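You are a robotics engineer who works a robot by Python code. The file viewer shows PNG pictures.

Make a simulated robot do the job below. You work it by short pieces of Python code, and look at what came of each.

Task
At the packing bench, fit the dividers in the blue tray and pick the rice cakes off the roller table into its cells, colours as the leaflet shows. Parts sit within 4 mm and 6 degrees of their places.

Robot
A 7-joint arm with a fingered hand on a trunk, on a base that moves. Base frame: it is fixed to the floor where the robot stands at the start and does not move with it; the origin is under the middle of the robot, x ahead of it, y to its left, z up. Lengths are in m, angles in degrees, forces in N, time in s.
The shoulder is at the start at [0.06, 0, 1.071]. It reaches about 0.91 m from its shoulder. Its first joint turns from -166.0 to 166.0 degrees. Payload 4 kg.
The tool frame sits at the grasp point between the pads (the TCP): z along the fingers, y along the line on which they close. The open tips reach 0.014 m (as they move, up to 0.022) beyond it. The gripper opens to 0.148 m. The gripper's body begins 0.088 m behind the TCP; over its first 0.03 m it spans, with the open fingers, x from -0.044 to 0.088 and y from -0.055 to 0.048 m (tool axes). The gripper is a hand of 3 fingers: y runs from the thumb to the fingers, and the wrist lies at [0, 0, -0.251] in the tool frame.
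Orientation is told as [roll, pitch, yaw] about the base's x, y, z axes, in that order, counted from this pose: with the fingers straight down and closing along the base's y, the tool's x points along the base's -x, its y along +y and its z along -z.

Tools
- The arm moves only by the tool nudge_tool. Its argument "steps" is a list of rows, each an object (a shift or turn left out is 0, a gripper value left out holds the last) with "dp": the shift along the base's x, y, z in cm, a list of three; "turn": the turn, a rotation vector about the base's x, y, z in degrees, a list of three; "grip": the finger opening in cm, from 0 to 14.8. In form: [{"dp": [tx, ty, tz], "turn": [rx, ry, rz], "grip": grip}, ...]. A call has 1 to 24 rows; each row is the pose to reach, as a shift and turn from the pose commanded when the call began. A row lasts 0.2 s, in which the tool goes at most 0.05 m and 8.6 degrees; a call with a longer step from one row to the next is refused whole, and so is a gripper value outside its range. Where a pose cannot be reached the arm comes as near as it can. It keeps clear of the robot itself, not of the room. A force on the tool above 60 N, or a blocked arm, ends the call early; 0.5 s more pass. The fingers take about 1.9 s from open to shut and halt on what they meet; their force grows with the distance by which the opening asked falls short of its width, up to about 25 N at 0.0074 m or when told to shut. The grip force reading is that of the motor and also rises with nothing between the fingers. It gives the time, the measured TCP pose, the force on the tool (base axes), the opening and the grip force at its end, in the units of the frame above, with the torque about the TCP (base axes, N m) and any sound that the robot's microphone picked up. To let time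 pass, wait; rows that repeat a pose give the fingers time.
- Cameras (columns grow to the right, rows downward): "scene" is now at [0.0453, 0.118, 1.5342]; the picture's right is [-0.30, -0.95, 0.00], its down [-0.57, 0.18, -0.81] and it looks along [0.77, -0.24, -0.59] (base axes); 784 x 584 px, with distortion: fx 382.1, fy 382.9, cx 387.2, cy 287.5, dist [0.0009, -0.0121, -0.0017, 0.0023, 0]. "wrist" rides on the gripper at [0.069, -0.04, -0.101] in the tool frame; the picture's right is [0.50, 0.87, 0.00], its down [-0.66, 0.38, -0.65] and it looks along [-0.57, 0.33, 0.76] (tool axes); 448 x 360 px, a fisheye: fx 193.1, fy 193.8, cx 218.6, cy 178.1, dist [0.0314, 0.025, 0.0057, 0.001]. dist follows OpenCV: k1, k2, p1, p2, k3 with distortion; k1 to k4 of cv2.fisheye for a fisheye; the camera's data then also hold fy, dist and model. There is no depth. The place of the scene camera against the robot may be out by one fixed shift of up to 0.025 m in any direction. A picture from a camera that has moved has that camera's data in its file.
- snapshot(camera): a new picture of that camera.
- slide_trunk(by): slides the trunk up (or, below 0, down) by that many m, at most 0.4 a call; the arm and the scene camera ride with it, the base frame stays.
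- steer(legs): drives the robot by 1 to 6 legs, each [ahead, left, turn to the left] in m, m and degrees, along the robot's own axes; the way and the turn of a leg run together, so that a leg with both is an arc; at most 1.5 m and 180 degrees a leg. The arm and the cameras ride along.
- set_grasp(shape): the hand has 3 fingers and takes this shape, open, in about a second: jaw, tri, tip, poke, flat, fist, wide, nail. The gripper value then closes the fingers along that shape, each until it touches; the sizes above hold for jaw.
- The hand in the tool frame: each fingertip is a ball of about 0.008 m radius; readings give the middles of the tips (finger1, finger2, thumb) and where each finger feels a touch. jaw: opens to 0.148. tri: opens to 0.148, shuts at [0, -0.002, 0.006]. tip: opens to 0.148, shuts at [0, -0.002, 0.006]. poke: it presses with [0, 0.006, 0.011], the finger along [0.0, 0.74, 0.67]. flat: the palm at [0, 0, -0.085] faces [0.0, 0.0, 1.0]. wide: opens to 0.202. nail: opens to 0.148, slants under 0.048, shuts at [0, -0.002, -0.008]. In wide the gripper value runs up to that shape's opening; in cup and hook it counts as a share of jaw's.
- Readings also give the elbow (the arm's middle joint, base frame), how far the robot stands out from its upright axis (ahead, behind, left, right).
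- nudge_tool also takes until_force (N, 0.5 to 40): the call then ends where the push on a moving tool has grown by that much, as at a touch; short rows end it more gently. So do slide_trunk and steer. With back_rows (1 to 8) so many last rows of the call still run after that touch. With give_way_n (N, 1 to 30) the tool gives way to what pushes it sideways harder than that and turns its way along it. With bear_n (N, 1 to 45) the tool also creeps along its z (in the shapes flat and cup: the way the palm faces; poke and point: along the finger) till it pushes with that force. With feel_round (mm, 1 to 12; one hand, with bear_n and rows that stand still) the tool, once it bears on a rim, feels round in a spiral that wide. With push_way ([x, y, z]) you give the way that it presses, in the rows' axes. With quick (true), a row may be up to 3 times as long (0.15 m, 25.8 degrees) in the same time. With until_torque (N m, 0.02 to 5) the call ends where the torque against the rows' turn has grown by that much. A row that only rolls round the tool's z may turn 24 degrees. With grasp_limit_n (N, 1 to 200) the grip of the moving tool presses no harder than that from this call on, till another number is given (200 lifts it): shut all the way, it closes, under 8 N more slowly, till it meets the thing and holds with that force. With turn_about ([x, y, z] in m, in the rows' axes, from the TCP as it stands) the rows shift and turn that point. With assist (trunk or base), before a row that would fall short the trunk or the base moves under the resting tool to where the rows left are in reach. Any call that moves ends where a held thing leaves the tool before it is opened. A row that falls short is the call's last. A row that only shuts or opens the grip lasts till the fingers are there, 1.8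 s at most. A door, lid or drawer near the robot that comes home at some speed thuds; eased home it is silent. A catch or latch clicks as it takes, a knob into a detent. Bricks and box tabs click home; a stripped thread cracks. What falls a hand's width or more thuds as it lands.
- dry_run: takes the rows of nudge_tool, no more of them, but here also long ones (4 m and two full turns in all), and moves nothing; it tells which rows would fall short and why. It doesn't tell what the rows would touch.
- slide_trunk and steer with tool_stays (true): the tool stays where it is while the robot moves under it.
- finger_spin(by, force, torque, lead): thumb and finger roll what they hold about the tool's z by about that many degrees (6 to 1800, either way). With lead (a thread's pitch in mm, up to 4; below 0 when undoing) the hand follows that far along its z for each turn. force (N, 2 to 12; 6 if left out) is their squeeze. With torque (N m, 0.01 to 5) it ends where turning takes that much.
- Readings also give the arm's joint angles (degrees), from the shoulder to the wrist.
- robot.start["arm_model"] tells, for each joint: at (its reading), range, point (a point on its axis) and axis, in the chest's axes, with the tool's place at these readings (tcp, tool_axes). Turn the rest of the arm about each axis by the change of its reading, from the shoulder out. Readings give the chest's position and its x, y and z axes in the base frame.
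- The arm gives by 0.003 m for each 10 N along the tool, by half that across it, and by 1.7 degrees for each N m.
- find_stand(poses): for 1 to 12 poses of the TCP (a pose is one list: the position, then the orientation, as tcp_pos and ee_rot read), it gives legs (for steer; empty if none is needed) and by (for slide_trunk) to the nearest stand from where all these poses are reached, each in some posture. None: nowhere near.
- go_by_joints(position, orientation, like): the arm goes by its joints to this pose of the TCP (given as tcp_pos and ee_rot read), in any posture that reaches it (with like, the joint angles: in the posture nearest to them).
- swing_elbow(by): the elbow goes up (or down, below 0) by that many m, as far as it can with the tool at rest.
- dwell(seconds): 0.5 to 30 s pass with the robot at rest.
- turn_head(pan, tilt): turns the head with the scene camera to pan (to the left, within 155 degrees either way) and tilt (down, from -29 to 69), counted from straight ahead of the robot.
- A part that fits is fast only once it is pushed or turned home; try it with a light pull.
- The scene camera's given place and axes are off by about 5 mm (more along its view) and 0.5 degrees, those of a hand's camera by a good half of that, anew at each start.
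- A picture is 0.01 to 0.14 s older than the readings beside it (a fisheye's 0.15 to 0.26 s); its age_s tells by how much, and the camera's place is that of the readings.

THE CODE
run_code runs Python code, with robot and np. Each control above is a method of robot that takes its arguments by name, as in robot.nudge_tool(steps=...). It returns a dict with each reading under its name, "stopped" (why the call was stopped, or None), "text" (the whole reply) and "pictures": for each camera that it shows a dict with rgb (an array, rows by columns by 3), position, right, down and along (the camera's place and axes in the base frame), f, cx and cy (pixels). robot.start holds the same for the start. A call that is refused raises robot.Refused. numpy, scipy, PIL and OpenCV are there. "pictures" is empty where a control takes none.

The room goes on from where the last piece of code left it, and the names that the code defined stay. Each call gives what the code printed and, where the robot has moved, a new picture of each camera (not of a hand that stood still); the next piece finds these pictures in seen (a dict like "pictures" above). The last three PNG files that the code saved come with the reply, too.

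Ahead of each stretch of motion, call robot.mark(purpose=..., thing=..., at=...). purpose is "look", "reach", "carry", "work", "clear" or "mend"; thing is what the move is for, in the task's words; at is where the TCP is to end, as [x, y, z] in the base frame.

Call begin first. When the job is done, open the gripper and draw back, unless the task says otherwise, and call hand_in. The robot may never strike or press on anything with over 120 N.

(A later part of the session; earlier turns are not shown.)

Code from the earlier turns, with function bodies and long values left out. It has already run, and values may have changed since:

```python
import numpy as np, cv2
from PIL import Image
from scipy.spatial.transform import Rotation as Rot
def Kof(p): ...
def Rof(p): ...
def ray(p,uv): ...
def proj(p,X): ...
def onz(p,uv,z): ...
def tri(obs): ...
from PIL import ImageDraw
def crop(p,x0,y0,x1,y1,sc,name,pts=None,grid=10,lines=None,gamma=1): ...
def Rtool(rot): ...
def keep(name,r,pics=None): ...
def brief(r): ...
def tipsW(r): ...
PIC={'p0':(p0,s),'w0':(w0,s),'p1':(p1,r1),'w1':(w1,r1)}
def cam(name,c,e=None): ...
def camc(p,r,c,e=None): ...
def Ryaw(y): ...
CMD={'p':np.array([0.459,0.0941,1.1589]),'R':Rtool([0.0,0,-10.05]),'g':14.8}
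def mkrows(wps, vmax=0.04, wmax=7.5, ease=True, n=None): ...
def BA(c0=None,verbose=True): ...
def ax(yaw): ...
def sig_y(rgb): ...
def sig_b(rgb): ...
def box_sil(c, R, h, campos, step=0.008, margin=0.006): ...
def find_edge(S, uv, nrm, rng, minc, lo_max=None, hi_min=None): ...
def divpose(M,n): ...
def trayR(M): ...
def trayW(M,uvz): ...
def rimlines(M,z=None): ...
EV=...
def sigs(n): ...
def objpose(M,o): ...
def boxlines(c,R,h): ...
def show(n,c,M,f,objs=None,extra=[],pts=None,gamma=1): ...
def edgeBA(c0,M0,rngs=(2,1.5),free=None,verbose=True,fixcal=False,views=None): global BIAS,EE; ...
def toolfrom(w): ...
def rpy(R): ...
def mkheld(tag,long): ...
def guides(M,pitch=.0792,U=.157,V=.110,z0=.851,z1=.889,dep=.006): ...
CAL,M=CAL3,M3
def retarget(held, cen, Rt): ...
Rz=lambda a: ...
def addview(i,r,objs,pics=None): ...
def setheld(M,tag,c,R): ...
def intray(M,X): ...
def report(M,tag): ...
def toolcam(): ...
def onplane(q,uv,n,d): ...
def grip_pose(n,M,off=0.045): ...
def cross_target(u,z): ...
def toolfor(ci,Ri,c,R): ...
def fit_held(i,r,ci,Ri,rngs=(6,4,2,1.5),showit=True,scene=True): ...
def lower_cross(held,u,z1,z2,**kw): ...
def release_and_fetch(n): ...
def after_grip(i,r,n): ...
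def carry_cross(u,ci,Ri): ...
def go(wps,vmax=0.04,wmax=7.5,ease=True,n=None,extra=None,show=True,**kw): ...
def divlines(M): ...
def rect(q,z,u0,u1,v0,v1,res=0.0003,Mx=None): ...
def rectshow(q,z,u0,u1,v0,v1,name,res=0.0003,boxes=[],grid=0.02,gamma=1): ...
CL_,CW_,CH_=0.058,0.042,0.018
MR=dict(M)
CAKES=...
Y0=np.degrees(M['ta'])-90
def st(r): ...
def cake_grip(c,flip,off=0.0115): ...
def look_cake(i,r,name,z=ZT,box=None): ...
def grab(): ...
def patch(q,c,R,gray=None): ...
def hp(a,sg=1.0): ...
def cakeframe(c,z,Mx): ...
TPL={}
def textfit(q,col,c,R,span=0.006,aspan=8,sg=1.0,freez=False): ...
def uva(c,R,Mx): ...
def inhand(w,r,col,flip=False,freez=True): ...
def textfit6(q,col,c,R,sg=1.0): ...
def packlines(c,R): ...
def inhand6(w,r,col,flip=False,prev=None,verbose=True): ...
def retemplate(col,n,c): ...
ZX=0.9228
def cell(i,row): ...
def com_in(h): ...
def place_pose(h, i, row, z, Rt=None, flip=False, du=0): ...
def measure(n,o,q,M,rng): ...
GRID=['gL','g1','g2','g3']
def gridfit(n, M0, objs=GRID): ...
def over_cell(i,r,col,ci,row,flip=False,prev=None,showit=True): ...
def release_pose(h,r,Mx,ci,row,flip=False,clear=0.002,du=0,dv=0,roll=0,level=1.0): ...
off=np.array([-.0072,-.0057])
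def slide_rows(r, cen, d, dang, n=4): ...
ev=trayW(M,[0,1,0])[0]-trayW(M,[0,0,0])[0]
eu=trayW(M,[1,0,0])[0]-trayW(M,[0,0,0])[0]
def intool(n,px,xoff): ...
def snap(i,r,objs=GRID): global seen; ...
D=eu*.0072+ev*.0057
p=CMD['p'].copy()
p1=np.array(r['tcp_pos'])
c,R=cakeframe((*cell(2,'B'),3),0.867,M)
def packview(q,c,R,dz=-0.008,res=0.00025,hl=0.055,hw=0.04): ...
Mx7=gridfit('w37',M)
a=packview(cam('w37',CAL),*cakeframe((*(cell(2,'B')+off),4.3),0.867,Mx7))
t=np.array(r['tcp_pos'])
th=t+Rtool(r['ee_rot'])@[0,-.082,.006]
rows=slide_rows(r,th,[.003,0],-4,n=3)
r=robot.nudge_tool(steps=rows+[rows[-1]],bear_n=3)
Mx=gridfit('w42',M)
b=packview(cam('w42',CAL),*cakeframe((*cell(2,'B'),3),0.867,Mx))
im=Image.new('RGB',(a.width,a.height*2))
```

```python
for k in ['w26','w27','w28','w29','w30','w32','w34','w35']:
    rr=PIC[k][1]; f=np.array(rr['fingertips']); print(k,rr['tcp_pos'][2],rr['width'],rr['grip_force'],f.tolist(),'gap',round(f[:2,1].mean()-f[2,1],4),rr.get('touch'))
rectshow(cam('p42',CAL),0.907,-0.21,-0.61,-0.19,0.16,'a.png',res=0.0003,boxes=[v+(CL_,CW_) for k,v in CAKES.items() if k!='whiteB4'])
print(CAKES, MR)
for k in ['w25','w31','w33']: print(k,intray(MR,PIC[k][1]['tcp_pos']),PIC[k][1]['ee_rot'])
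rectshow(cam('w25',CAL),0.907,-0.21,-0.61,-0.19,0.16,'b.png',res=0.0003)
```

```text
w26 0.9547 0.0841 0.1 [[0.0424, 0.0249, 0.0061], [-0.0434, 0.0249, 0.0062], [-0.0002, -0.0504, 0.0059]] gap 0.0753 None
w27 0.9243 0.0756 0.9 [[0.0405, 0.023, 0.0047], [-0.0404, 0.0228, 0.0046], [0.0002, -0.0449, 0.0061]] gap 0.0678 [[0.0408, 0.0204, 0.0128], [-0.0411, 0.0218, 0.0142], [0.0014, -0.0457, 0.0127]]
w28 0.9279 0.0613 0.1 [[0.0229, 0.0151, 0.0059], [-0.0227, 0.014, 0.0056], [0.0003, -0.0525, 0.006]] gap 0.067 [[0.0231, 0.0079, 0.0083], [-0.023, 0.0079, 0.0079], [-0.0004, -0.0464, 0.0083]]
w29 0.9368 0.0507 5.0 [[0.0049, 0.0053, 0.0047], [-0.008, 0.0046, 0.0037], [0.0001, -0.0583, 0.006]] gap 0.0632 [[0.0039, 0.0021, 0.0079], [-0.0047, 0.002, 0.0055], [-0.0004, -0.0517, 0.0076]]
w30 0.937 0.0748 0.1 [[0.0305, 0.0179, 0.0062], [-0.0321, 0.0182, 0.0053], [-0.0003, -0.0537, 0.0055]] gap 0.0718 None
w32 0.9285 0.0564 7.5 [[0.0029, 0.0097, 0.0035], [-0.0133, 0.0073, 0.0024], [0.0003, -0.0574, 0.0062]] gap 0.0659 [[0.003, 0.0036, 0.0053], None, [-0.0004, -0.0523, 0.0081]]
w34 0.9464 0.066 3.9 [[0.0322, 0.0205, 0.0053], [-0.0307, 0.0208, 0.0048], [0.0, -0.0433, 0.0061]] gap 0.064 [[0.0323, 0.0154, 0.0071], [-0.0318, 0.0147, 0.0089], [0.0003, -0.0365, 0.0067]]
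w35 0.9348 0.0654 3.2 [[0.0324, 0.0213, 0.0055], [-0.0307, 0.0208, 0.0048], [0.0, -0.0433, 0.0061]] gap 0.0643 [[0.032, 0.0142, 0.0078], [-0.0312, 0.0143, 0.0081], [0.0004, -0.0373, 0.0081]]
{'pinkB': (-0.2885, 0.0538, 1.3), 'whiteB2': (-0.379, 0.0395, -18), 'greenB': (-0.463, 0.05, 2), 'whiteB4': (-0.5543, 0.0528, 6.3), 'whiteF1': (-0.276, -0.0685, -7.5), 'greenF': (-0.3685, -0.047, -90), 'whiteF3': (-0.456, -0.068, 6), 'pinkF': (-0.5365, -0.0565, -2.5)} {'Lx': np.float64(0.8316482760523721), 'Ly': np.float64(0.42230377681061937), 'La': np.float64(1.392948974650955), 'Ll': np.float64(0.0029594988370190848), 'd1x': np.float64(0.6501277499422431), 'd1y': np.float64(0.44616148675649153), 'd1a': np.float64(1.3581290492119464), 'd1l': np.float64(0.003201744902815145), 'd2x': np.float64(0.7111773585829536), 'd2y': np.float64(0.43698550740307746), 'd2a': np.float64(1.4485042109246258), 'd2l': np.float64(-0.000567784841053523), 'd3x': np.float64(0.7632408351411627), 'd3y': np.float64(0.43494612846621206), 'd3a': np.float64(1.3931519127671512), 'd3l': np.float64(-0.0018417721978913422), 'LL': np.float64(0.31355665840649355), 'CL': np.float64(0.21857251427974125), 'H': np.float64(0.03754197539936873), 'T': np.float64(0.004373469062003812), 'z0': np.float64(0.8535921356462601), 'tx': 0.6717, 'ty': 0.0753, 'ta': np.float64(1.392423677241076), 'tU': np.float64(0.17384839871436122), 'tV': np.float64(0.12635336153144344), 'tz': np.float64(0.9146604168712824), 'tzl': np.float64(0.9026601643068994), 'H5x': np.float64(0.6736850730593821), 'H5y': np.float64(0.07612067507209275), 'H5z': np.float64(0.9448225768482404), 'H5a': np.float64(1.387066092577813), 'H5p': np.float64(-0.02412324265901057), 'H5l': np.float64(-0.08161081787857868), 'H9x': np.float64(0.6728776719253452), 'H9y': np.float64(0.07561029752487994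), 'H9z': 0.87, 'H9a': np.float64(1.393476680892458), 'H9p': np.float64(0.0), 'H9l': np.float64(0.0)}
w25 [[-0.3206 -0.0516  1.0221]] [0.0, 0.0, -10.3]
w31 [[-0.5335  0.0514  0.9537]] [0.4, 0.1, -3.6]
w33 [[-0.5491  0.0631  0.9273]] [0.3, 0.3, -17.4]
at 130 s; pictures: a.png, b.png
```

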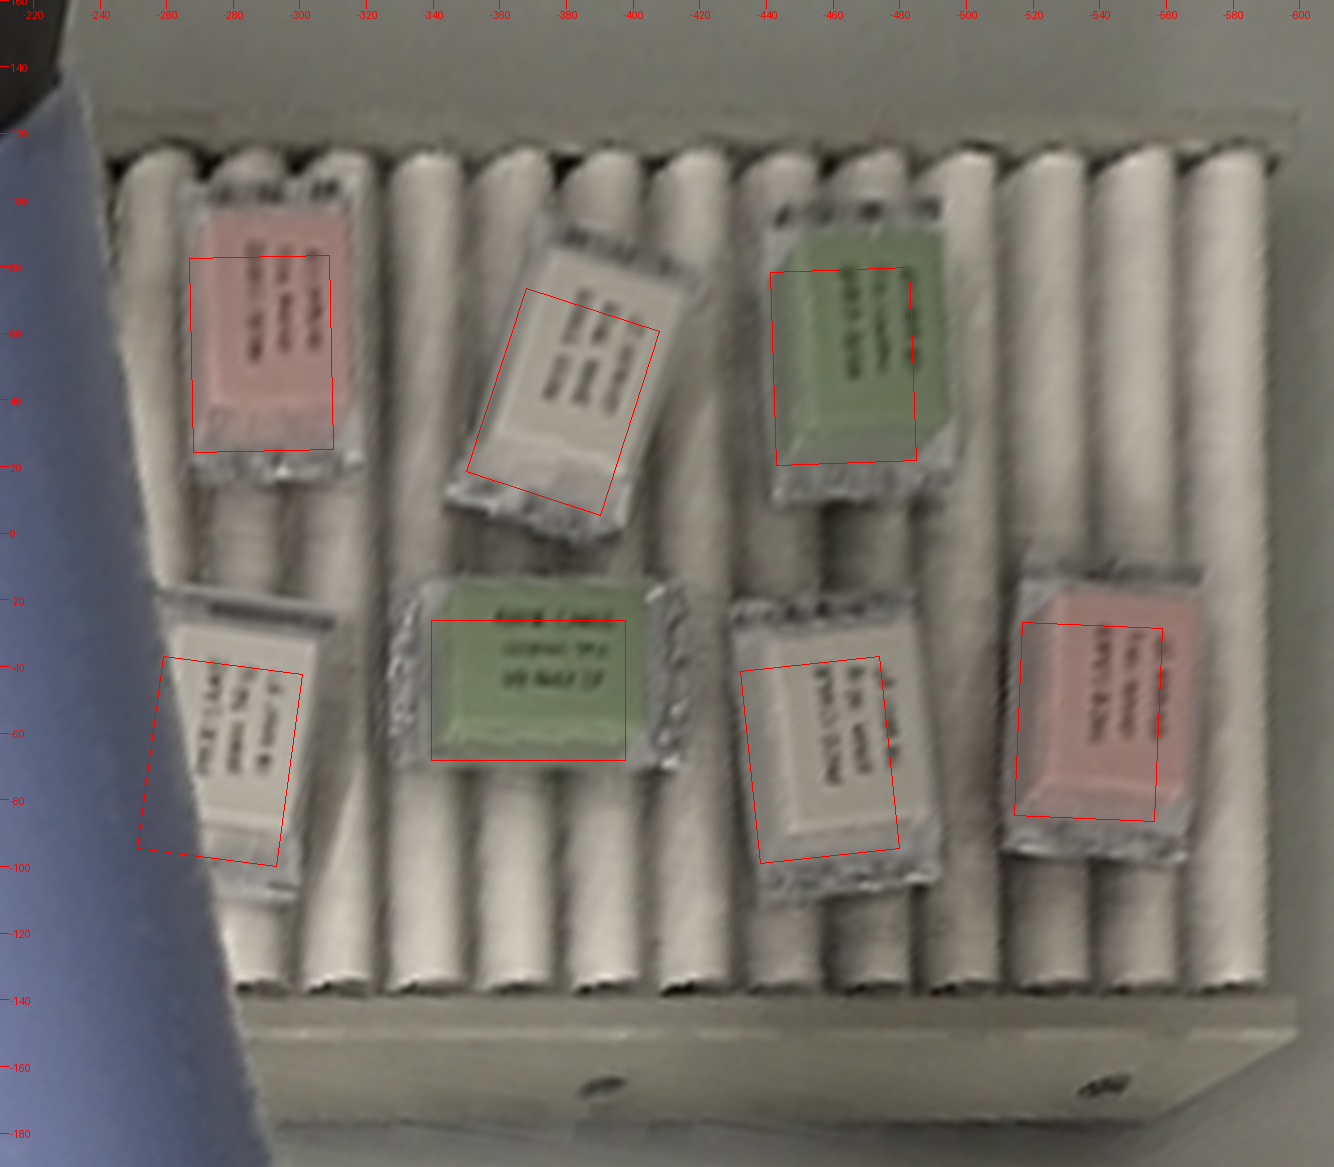

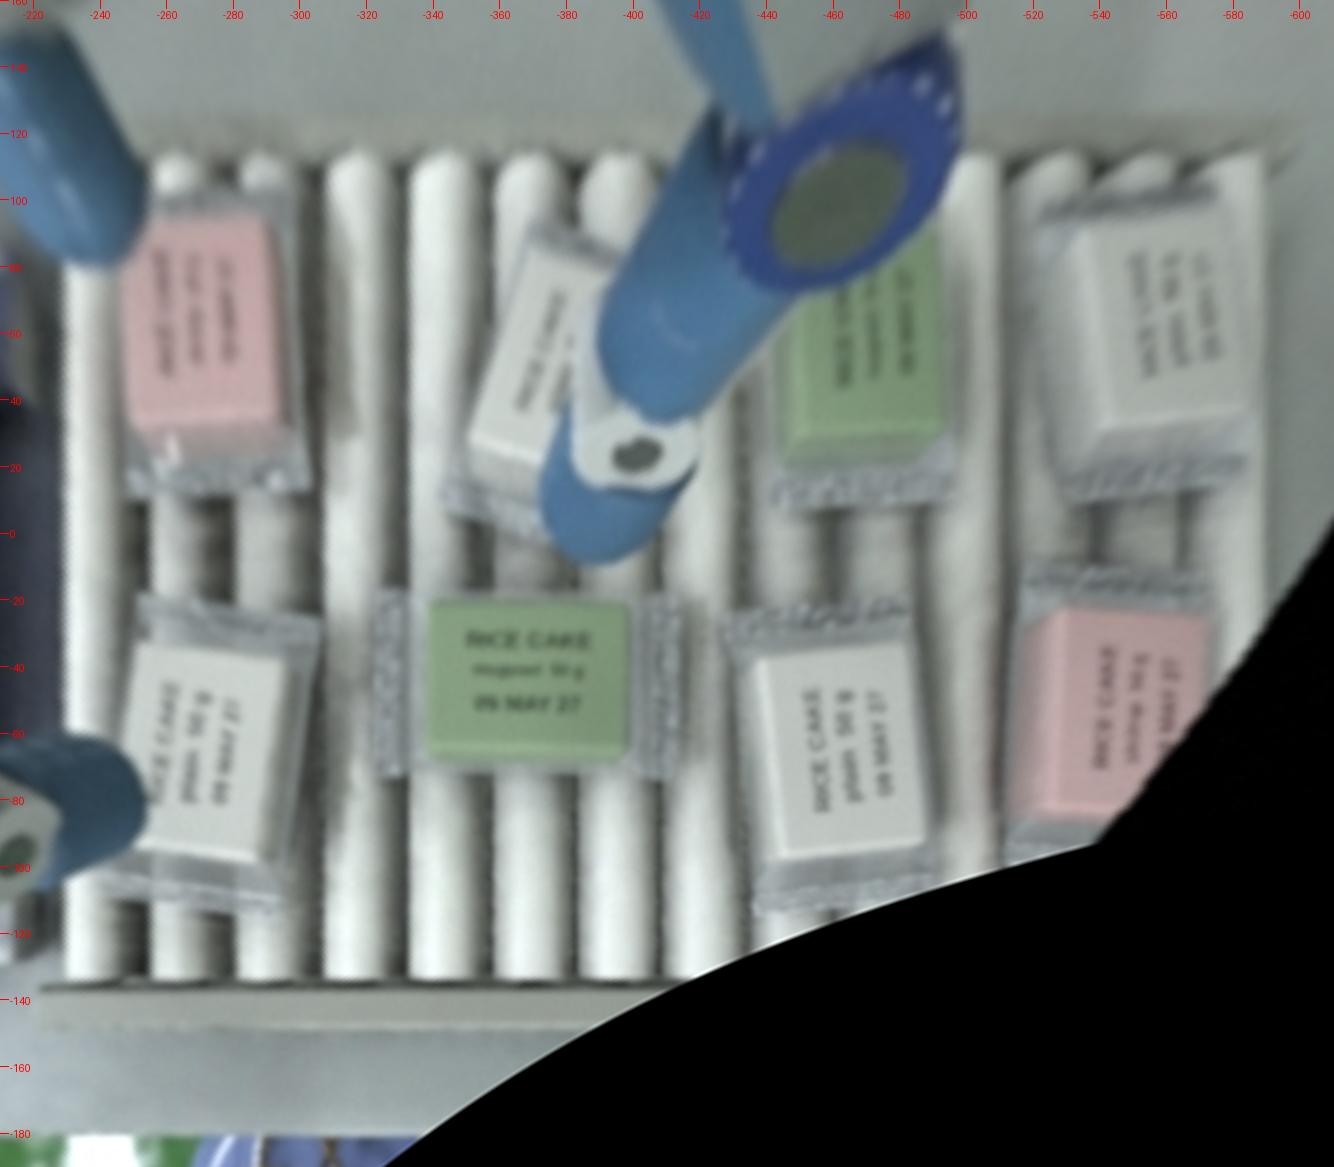

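```python
YOFF=0.0118
def end_grip(c,far=False,off=YOFF):
    yaw=Y0+c[2]+(90 if far else -90); ex,ey=ax(yaw)
    return trayW(MR,[c[0],c[1],0])[0]-off*ey,yaw
def sync(r,g=None):
    CMD['p']=np.array(r['tcp_pos']); CMD['R']=Rtool(r['ee_rot'])
    if g is not None: CMD['g']=g
sync(r,14.8)
tg,yaw=end_grip(CAKES['whiteB2']); print(tg,yaw,ax(yaw))
p=CMD['p']; y0=r['ee_rot'][2]
wps=[([p[0],p[1],0.945],y0,14.8),([p[0]+.1*(tg[0]-p[0]),p[1]+.1*(tg[1]-p[1]),0.975],y0+.1*(yaw-y0),13.5),([p[0]+.85*(tg[0]-p[0]),p[1]+.85*(tg[1]-p[1]),0.975],y0+.9*(yaw-y0),7.0),([tg[0],tg[1],0.952],yaw,7.0)]
rows,*_=mkrows(wps,0.045,8.2); print(len(rows)); print(robot.dry_run(steps=rows)['text'])
```

```text
[ 0.6329 -0.2991  0.    ] -118.22 (array([0.4729, 0.8811, 0.    ]), array([ 0.8811, -0.4729,  0.    ]))
19
every row is in reach
fingertips at the last pose, as now bent (base frame): [[0.703, -0.256, 0.945], [0.636, -0.381, 0.945], [0.561, -0.26, 0.945]]
at 130 s; pictures: scene, wrist
```

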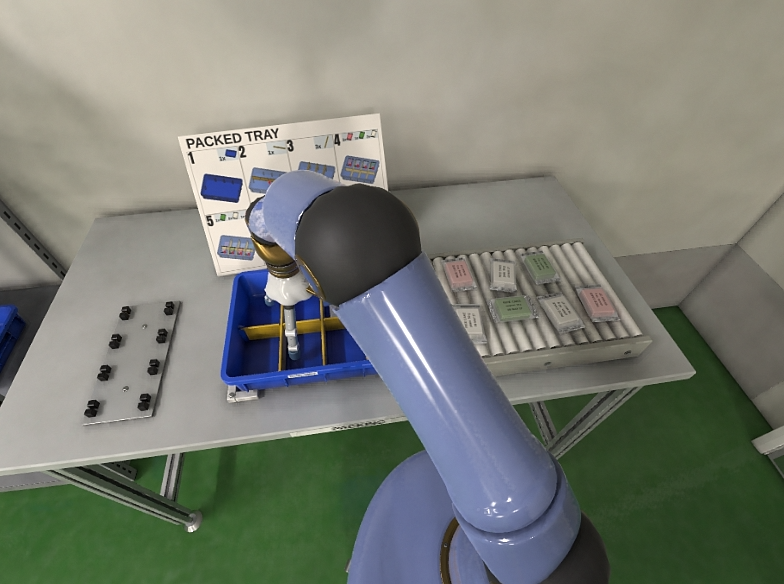

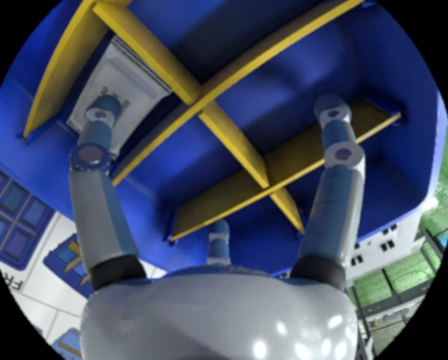

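```python
robot.mark(purpose='reach',thing='white rice cake',at=[float(tg[0]),float(tg[1]),0.926])
r=go(wps,0.045,8.2,extra=[{}])
def pregrasp(i,r,name,col,w=7.0,far=False):
    snap(i,r,[]); q=cam('w%s'%i,CAL)
    c,R,sc=textfit(q,col,*cakeframe(CAKES[name],ZX,MR),span=.0045,aspan=4); x=uva(c,R,MR)
    t,Rt=toolfrom(seen['wrist']); print('cake',x.round(4),'score',round(sc,3),'in tool',(Rt.T@(c-t)).round(4))
    c3=(x[0],x[1],x[2]); tg,yaw=end_grip(c3,far); rr=w/200+.008
    T=intray(MR,tg+np.array([[.866,.5,0],[-.866,.5,0],[0,-1,0]])*rr@Ryaw(yaw).T)
    rectshow(q,0.9155,x[0]+.09,x[0]-.09,x[1]-.08,x[1]+.08,'a.png',res=0.00016,boxes=[c3+(.087,.054)]+[(u,v,a_,.016,.016) for u,v,_ in T for a_ in(0,30,60)],grid=0.01)
    return c3,tg,yaw
c3,tg,yaw=pregrasp(43,r,'whiteB2','white')
def incell(n,ci,row,col,Mx=None,ang=0,span=.009):
    Mx=Mx or gridfit(n,M); c,R,sc=textfit(cam(n,CAL),col,*cakeframe((*cell(ci,row),ang),0.867,Mx),span=span); x=uva(c,R,Mx)
    print(n,row,ci+1,col,'du,dv mm',np.round((x[:2]-cell(ci,row))*1000,1),'angle',round((x[2]+90)%180-90,1),'score',round(sc,3)); return c,R,x
EV['p43']=GRID
c,R,x=incell('p43',2,'B','white')
```

```text
{'time_s': 134.8, 'tcp_pos': [0.6324, -0.2989, 0.9511], 'ee_rot': [0.2, 0.1, -118.6], 'force': [-0.1, -0.2, 0.7], 'torque': [0.02, -0.01, 0.03], 'width': 0.0685, 'grip_force': 0.1, 'fingertips': [[0.0375, 0.0205, 0.0058], [-0.0374, 0.0204, 0.0063], [-0.0004, -0.0418, 0.0058]], 'joint angles': [-10.7, 36.2, -41.9, 93.2, 26.8, 60.9, -20.7], 'stopped': None}
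[]
cmd [ 0.6329 -0.2991  0.952 ] err mm [-0.5  0.2 -0.9]
cake [ -0.3793   0.0366 -18.413    0.9228] score 0.99 in tool [-0.0002  0.0093  0.0264]
p43 grid: du,dv mm [ 0.1 -0. ] dyaw 0.13 n 161 med 0.14
p43 B 3 white du,dv mm [ 1.9 -0.1] angle 3.2 score 0.925
at 135 s; pictures: scene, wrist, a.png
```

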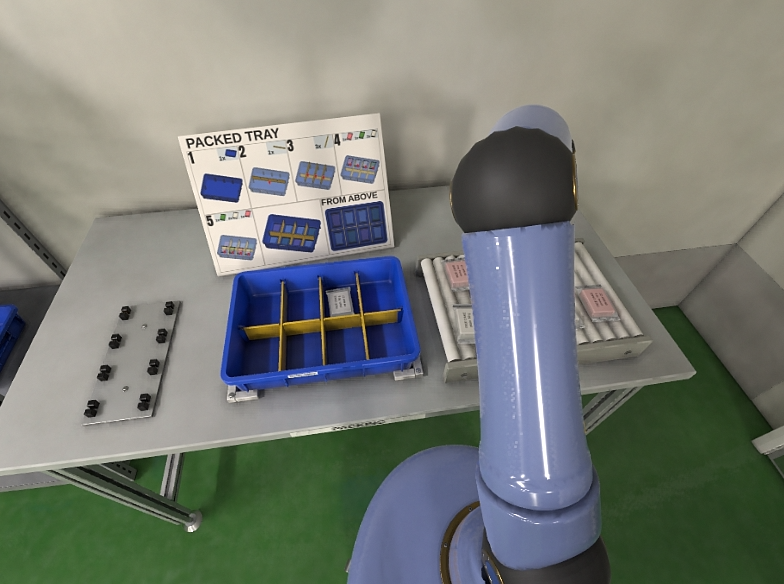

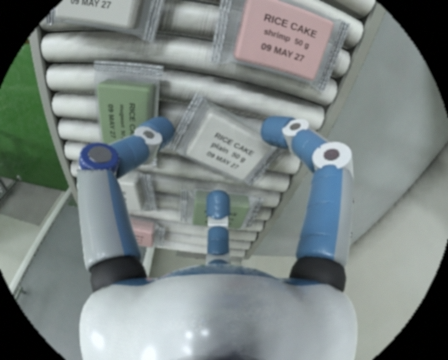

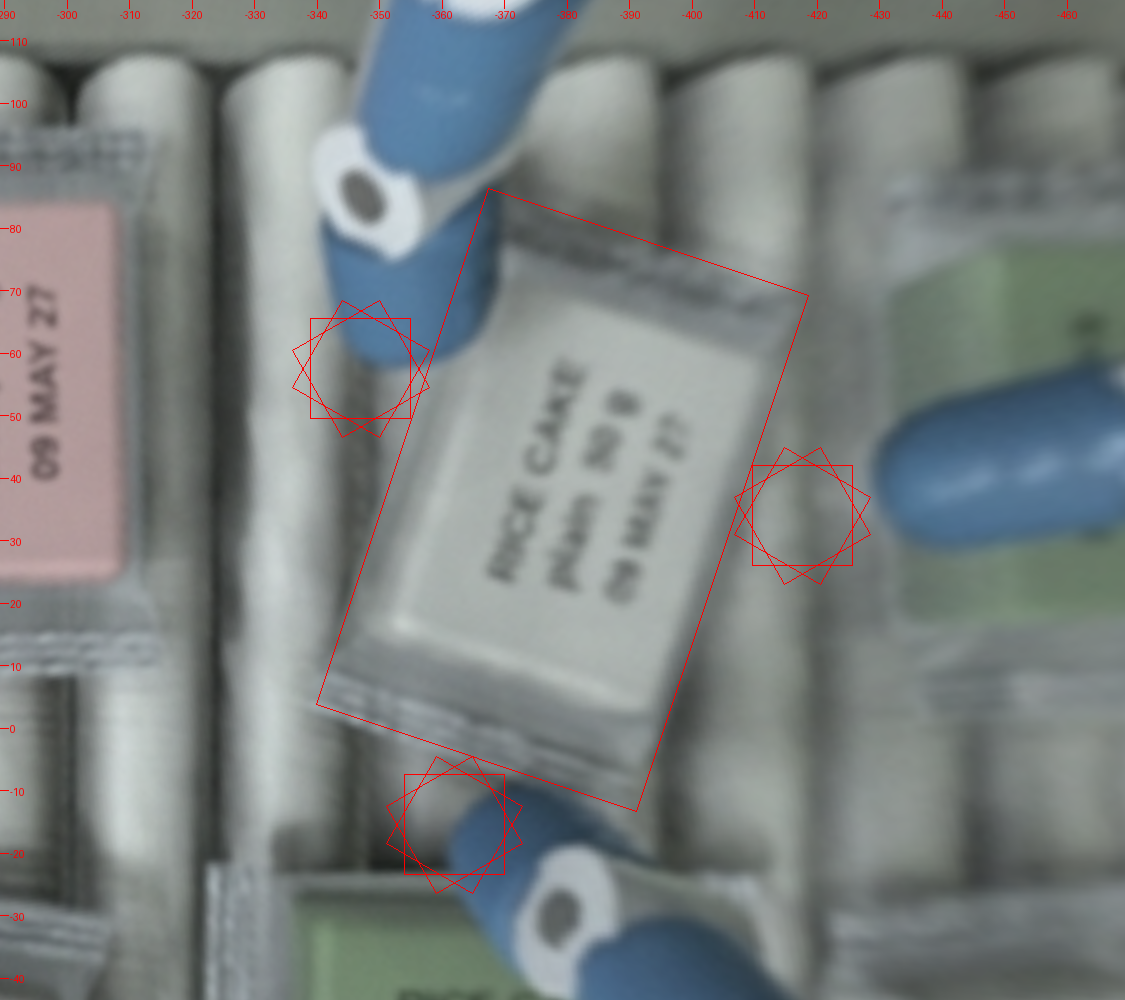

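```python
tg,yaw=end_grip(c3,off=YOFF-0.0008)
t,Rt=toolfrom(seen['wrist']); e=CMD['p']-t; print('cmd - seen tool',e)
r=go([([tg[0]+e[0]*.5,tg[1]+e[1]*.5,0.943],yaw),([tg[0]+e[0]*.5,tg[1]+e[1]*.5,0.9265],yaw)],vmax=0.005,ease=False,until_force=4)
st(r)
```

```text
cmd - seen tool [0.0006 0.0006 0.0028]
{'time_s': 136.4, 'tcp_pos': [0.632, -0.2976, 0.9245], 'ee_rot': [0.1, -0.1, -118.9], 'force': [0.2, -0.1, 0.8], 'torque': [-0.02, -0.03, -0.03], 'width': 0.0689, 'grip_force': 0.1, 'fingertips': [[0.0369, 0.0216, 0.0054], [-0.0374, 0.0204, 0.0063], [-0.0004, -0.0418, 0.0058]], 'touch': [None, [-0.0364, 0.0193, 0.0152], None], 'joint angles': [-10.1, 37.8, -40.6, 95.1, 28.1, 57.5, -21.3], 'stopped': None}
[]
cmd [ 0.6311 -0.2989  0.9265] err mm [ 0.9  1.3 -2. ]
136.4 w 0.0689 F 0.1 force [0.2, -0.1, 0.8] tips [[0.0369, 0.0216, 0.0054], [-0.0374, 0.0204, 0.0063], [-0.0004, -0.0418, 0.0058]] touch [None, [-0.0364, 0.0193, 0.0152], None]
at 136 s; pictures: scene, wrist
```

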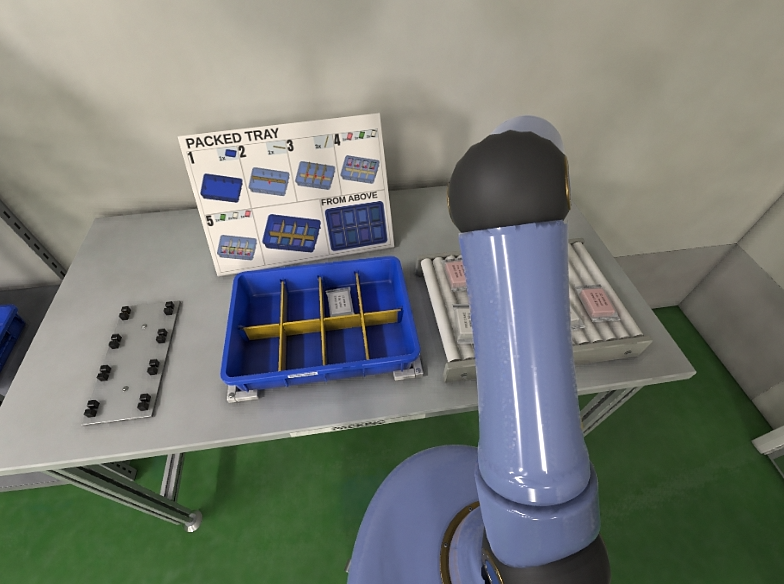

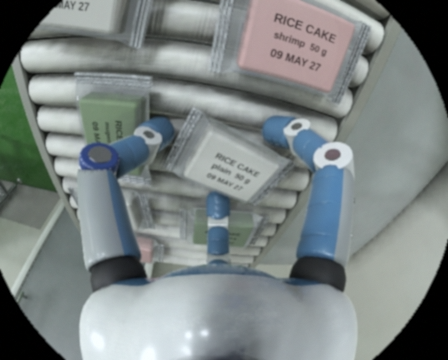

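```python
r=robot.nudge_tool(steps=[{'grip':5.0}],grasp_limit_n=6); CMD['g']=5.0; st(r)
def inhand_e(i,r,col,far=False,prev=None,objs=[]):
    snap(i,r,objs); w=seen['wrist']; q=cam('w%s'%i,CAL); t,Rt=toolfrom(w)
    s=-1 if far else 1
    Ri=np.array([[0,s,0],[s,0,0],[0,0,-1.]])     # pack axes in the tool frame
    if prev is None: c,R,sc=textfit(q,col,t+Rt@[0,YOFF,0.0],Rt@Ri)
    else: c,R=t+Rt@prev[0],Rt@prev[1]
    c,R,sc=textfit6(q,col,c,R); ci=Rt.T@(c-t); A=Rt.T@R
    print('in hand',ci.round(4),np.round(Rot.from_matrix(A@Ri.T).as_rotvec(degrees=True),2),round(sc,3))
    return ci,A,c,R
h=inhand_e(44,r,'white')
show('w44',CAL,M,(120,70,350,260,5.5,'a.png'),objs=[],extra=packlines(h[2],h[3]))
```

```text
137.3 w 0.0595 F 5.2 force [0.12, -0.15, 0.76] tips [[0.0338, 0.0198, 0.0062], [-0.0324, 0.0196, 0.0064], [-0.0002, -0.0362, 0.0056]] touch [[0.0265, 0.0191, 0.0062], [-0.0274, 0.0199, 0.0077], [0.0001, -0.0315, 0.0057]]
in hand [-0.0008  0.0131  0.0013] [ 0.23 -0.17 -1.44] 0.989
at 137 s; pictures: scene, wrist, a.png
```

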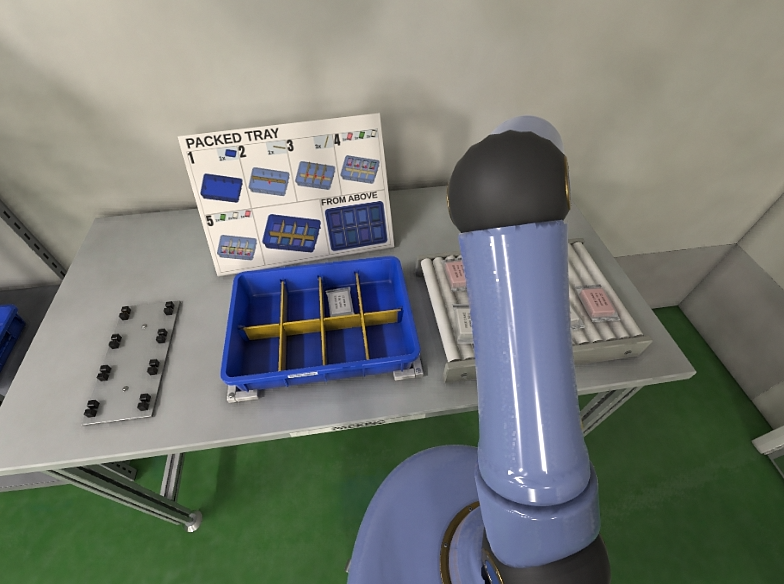

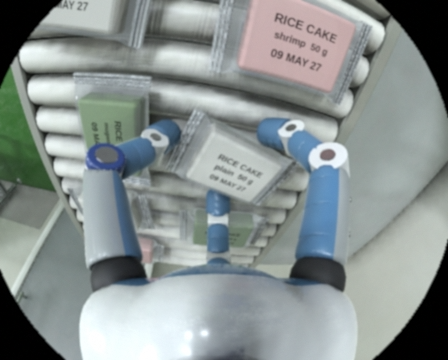

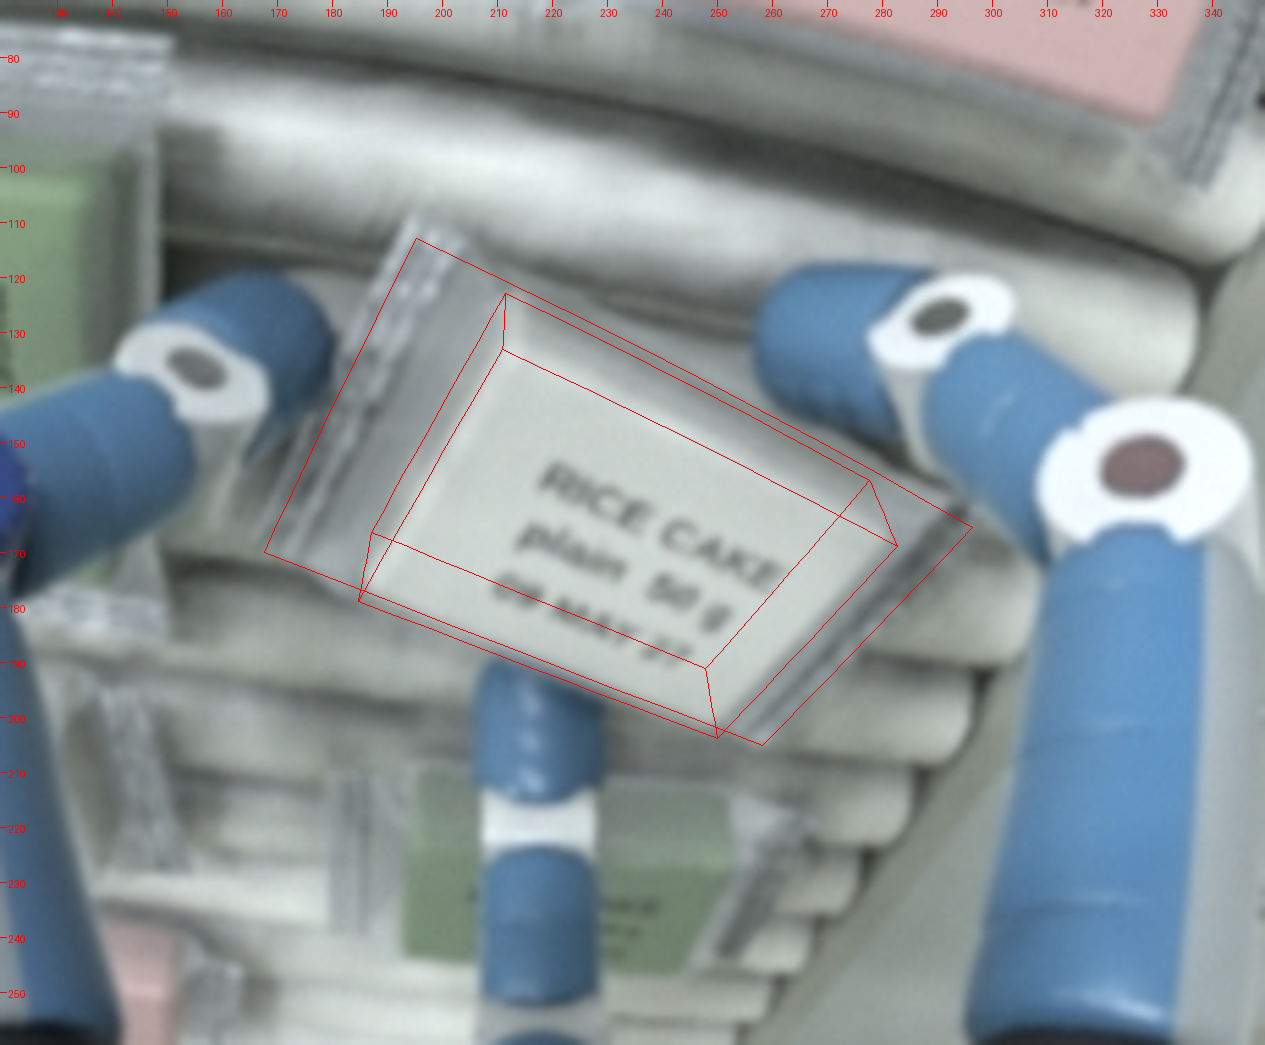

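```python
def cell_pose(h,ci,row,z,far=False,du=0,dv=0,roll=0,Mx=None):
    Mx=Mx or M
    Rt=Ryaw(Y0+(90 if far else -90)); x=(Rt@h[1])[:,0]
    e=(Mx['ta']-np.pi/2-np.arctan2(x[1],x[0])+np.pi/2)%np.pi-np.pi/2; Rt=Rz(e)@Rt
    Rt=Rot.from_rotvec(ev*np.radians(roll)).as_matrix()@Rt
    t=trayW(Mx,list(cell(ci,row)+[du,dv])+[0])[0]-Rt@com_in(h); t[2]=z; return t,Rt
def slerp(Ra,Rb,s): return Rot.from_rotvec(Rot.from_matrix(Rb@Ra.T).as_rotvec()*s).as_matrix()@Ra
def carry(tp,Rt,zt=0.968):
    p=CMD['p'].copy(); R0=CMD['R'].copy(); d=tp-p; L=np.linalg.norm(d[:2]); a=0.03/L
    f=lambda s,z:[p[0]+s*d[0],p[1]+s*d[1],z]
    return [(f(0,p[2]+.008),R0),(f(0,0.952),R0),(f(a,zt),slerp(R0,Rt,a)),(f(1-a*.6,zt),slerp(R0,Rt,1-a*.6)),(f(1,0.95),Rt),(list(tp),Rt)]
tp,Rt=cell_pose(h,1,'B',0.925)
robot.mark(purpose='carry',thing='white rice cake',at=[float(tp[0]),float(tp[1]),0.91])
r=go(carry(tp,Rt),0.03,6,extra=[{}]); st(r)
def over(i,r,col,ci,row,far,prev):
    h=inhand_e(i,r,col,far,prev,GRID); Mx=gridfit('w%s'%i,M)
    com=h[2]-h[3][:,2]*.008; x=uva(com,h[3],Mx); print('pack off its cell: du,dv mm',np.round((x[:2]-cell(ci,row))*1000,1),'angle',round((x[2]+90)%180-90,2),'z',round(x[3],4))
    show('w%s'%i,CAL,Mx,(60,0,400,260,4,'a.png'),extra=packlines(h[2],h[3]))
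    return h,Mx,x
h,Mx,x=over(45,r,'white',1,'B',False,h)
```

```text
{'time_s': 141.2, 'tcp_pos': [0.7196, 0.1098, 0.9242], 'ee_rot': [0.4, -0.1, -102.0], 'force': [0.4, -0.1, -0.1], 'torque': [0.0, 0.01, -0.04], 'width': 0.0591, 'grip_force': 5.9, 'fingertips': [[0.0335, 0.0194, 0.0049], [-0.0323, 0.0181, 0.0064], [0.0, -0.0363, 0.0052]], 'touch': [[0.0274, 0.019, 0.0062], [-0.0276, 0.0189, 0.0063], [-0.0007, -0.0298, 0.0048]], 'joint angles': [-49.1, 44.1, -32.8, 80.6, 24.9, 62.2, 13.8], 'stopped': None}
[]
cmd [0.721 0.108 0.925] err mm [-1.4  1.8 -0.8]
141.2 w 0.0591 F 5.9 force [0.4, -0.1, -0.1] tips [[0.0335, 0.0194, 0.0049], [-0.0323, 0.0181, 0.0064], [0.0, -0.0363, 0.0052]] touch [[0.0274, 0.019, 0.0062], [-0.0276, 0.0189, 0.0063], [-0.0007, -0.0298, 0.0048]]
in hand [-0.0007  0.0139  0.0006] [ 1.06 -0.16 -1.44] 0.988
w45 grid: du,dv mm [ 1.3 -0.6] dyaw 0.11 n 89 med 0.18
pack off its cell: du,dv mm [-0.1  2.5] angle -0.53 z 0.914
at 141 s; pictures: scene, wrist, a.png
```

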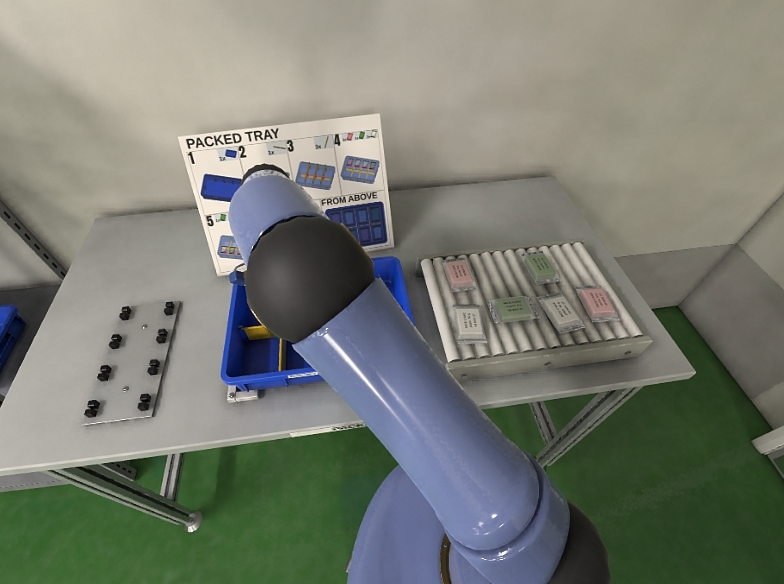

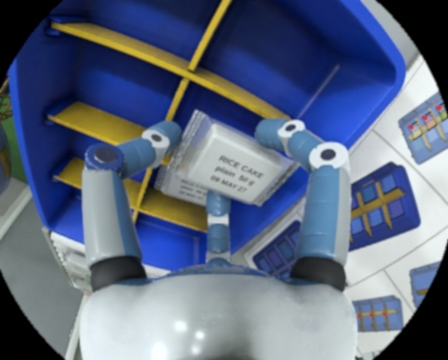

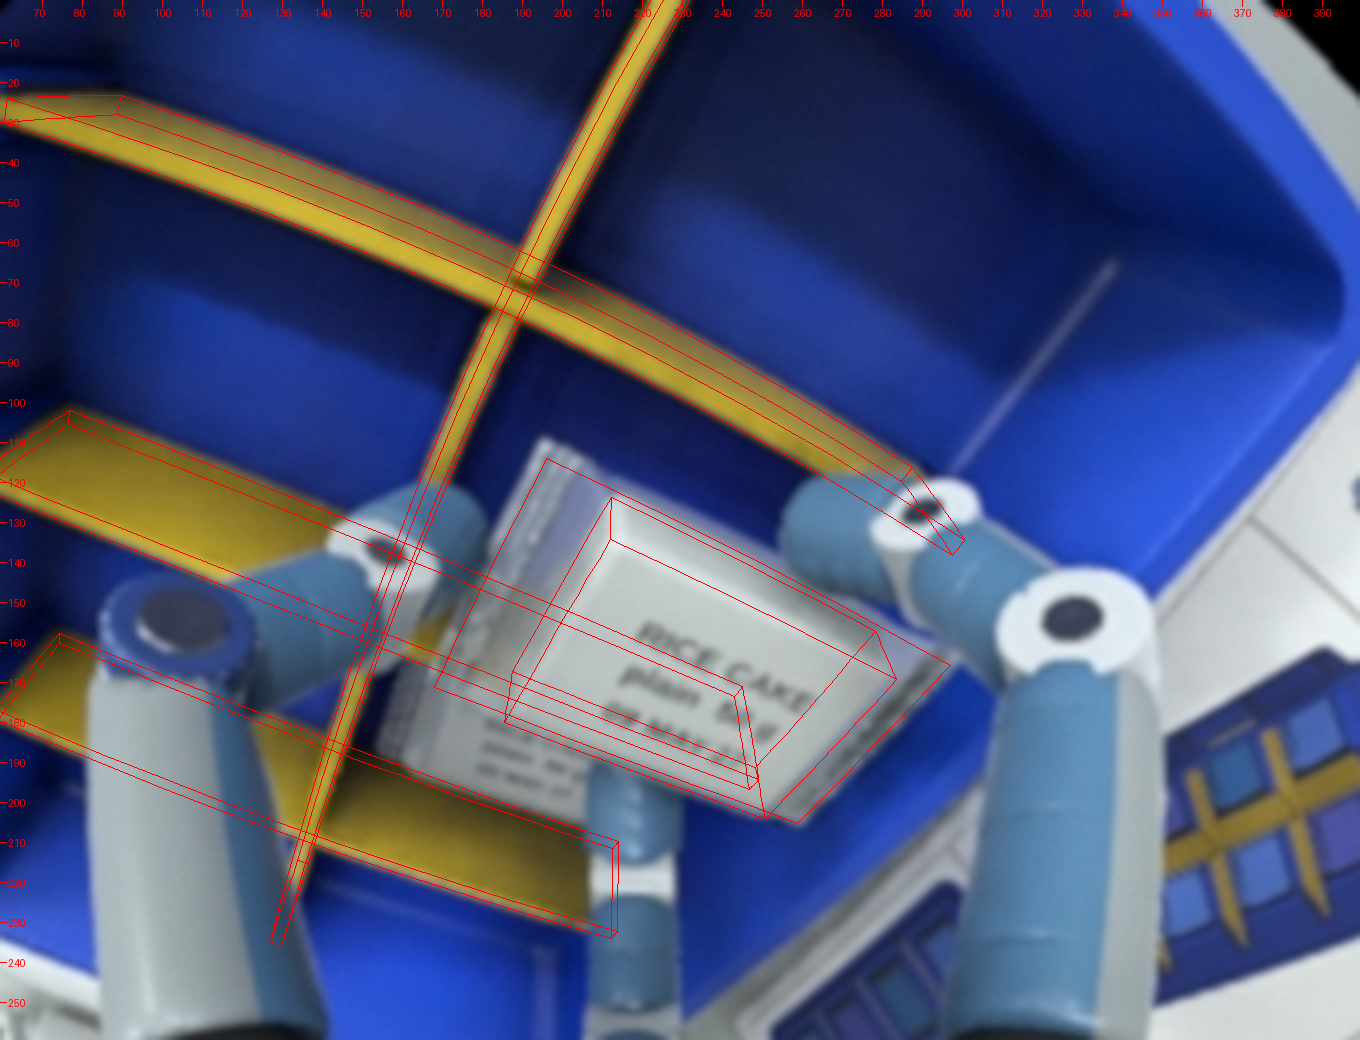

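```python
def lower(x,ci,row,z,du=0,dv=0,**kw):
    d=cell(ci,row)+[du,dv]-x[:2]; da=-((x[2]+90)%180-90)
    com=trayW(Mx,[x[0],x[1],0])[0]; t,_=toolfrom(seen['wrist']); Q=Rz(np.radians(da))
    p=CMD['p']+eu*d[0]+ev*d[1]+(Q-np.eye(3))@(t-com); p[2]=z
    return go([(p,Q@CMD['R'])],vmax=0.005,ease=False,extra=[{}],**kw)
r=lower(x,1,'B',0.911); st(r)
h,Mx,x=over(46,r,'white',1,'B',False,h)
```

```text
{'time_s': 142.1, 'tcp_pos': [0.7191, 0.1082, 0.9099], 'ee_rot': [0.5, -0.1, -101.6], 'force': [0.6, 0.6, -0.1], 'torque': [0.01, 0.0, 0.04], 'width': 0.0591, 'grip_force': 7.0, 'fingertips': [[0.0335, 0.0194, 0.0049], [-0.0323, 0.0181, 0.0064], [0.0, -0.0363, 0.0052]], 'touch': [[0.0267, 0.0197, 0.0061], [-0.0273, 0.0191, 0.0061], [0.0004, -0.0289, 0.0049]], 'joint angles': [-49.9, 45.3, -33.8, 81.7, 26.7, 60.8, 12.2], 'stopped': None}
[]
cmd [0.7185 0.1084 0.911 ] err mm [ 0.6 -0.2 -1.1]
142.1 w 0.0591 F 7.0 force [0.6, 0.6, -0.1] tips [[0.0335, 0.0194, 0.0049], [-0.0323, 0.0181, 0.0064], [0.0, -0.0363, 0.0052]] touch [[0.0267, 0.0197, 0.0061], [-0.0273, 0.0191, 0.0061], [0.0004, -0.0289, 0.0049]]
in hand [-0.0007  0.0139  0.0006] [ 1.06 -0.16 -1.44] 0.988
w46 grid: du,dv mm [ 1.1 -1.2] dyaw 0.09 n 107 med 0.41
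pack off its cell: du,dv mm [-0.8  1.2] angle -0.0 z 0.9017
at 142 s; pictures: scene, wrist, a.png
```

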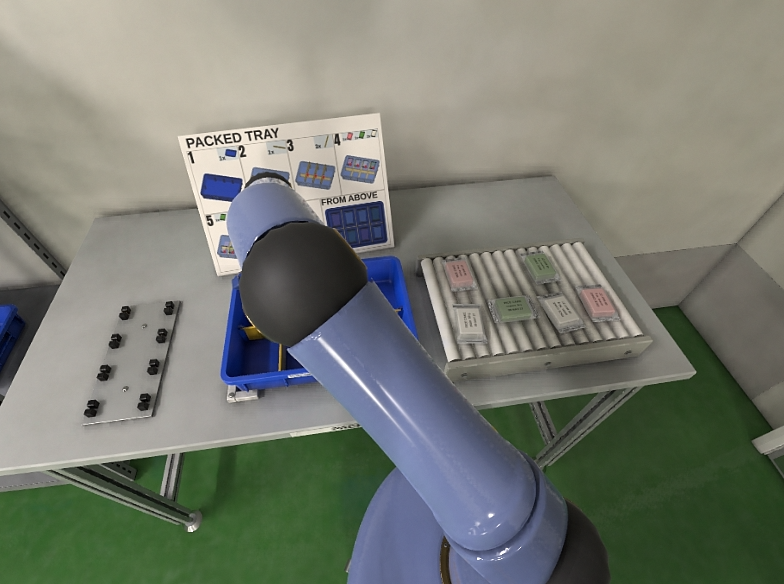

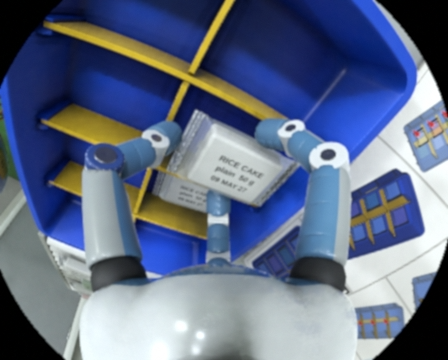

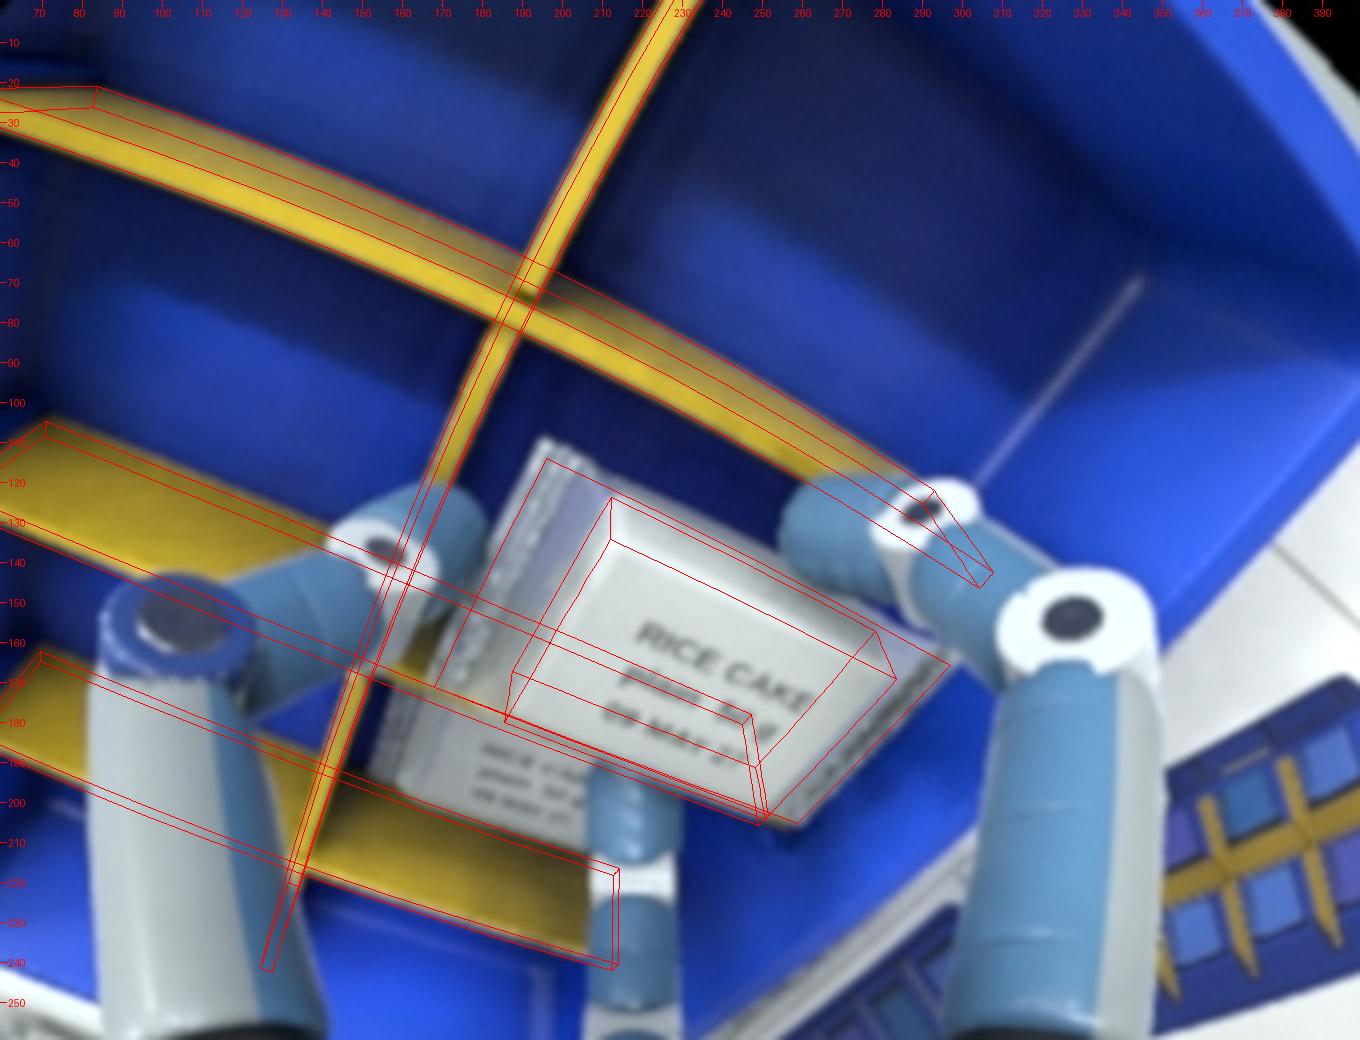

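```python
robot.mark(purpose='clear',thing='white rice cake',at=[float(v) for v in CMD['p']])
r=robot.nudge_tool(steps=[{'grip':7.2},{'grip':7.2}]); CMD['g']=7.2; st(r); print([l for l in r['text'].split('\n') if 'sound' in l.lower() or 'heard' in l or 'stopped' in l])
snap(47,r); Mx=gridfit('w47',M); c,R,x=incell('w47',1,'B','white',Mx)
show('w47',CAL,Mx,(60,0,400,260,4,'a.png'),extra=packlines(c,R))
```

```text
143.5 w 0.0713 F 0.0 force [0.32, 0.13, -0.02] tips [[0.0379, 0.0223, 0.005], [-0.0381, 0.0223, 0.0065], [-0.0003, -0.0421, 0.0057]] touch None
[]
w47 grid: du,dv mm [-0.1 -0.8] dyaw 0.18 n 95 med 0.18
w47 B 2 white du,dv mm [0.1 2.6] angle 0.2 score 0.982
at 144 s; pictures: scene, wrist, a.png
```

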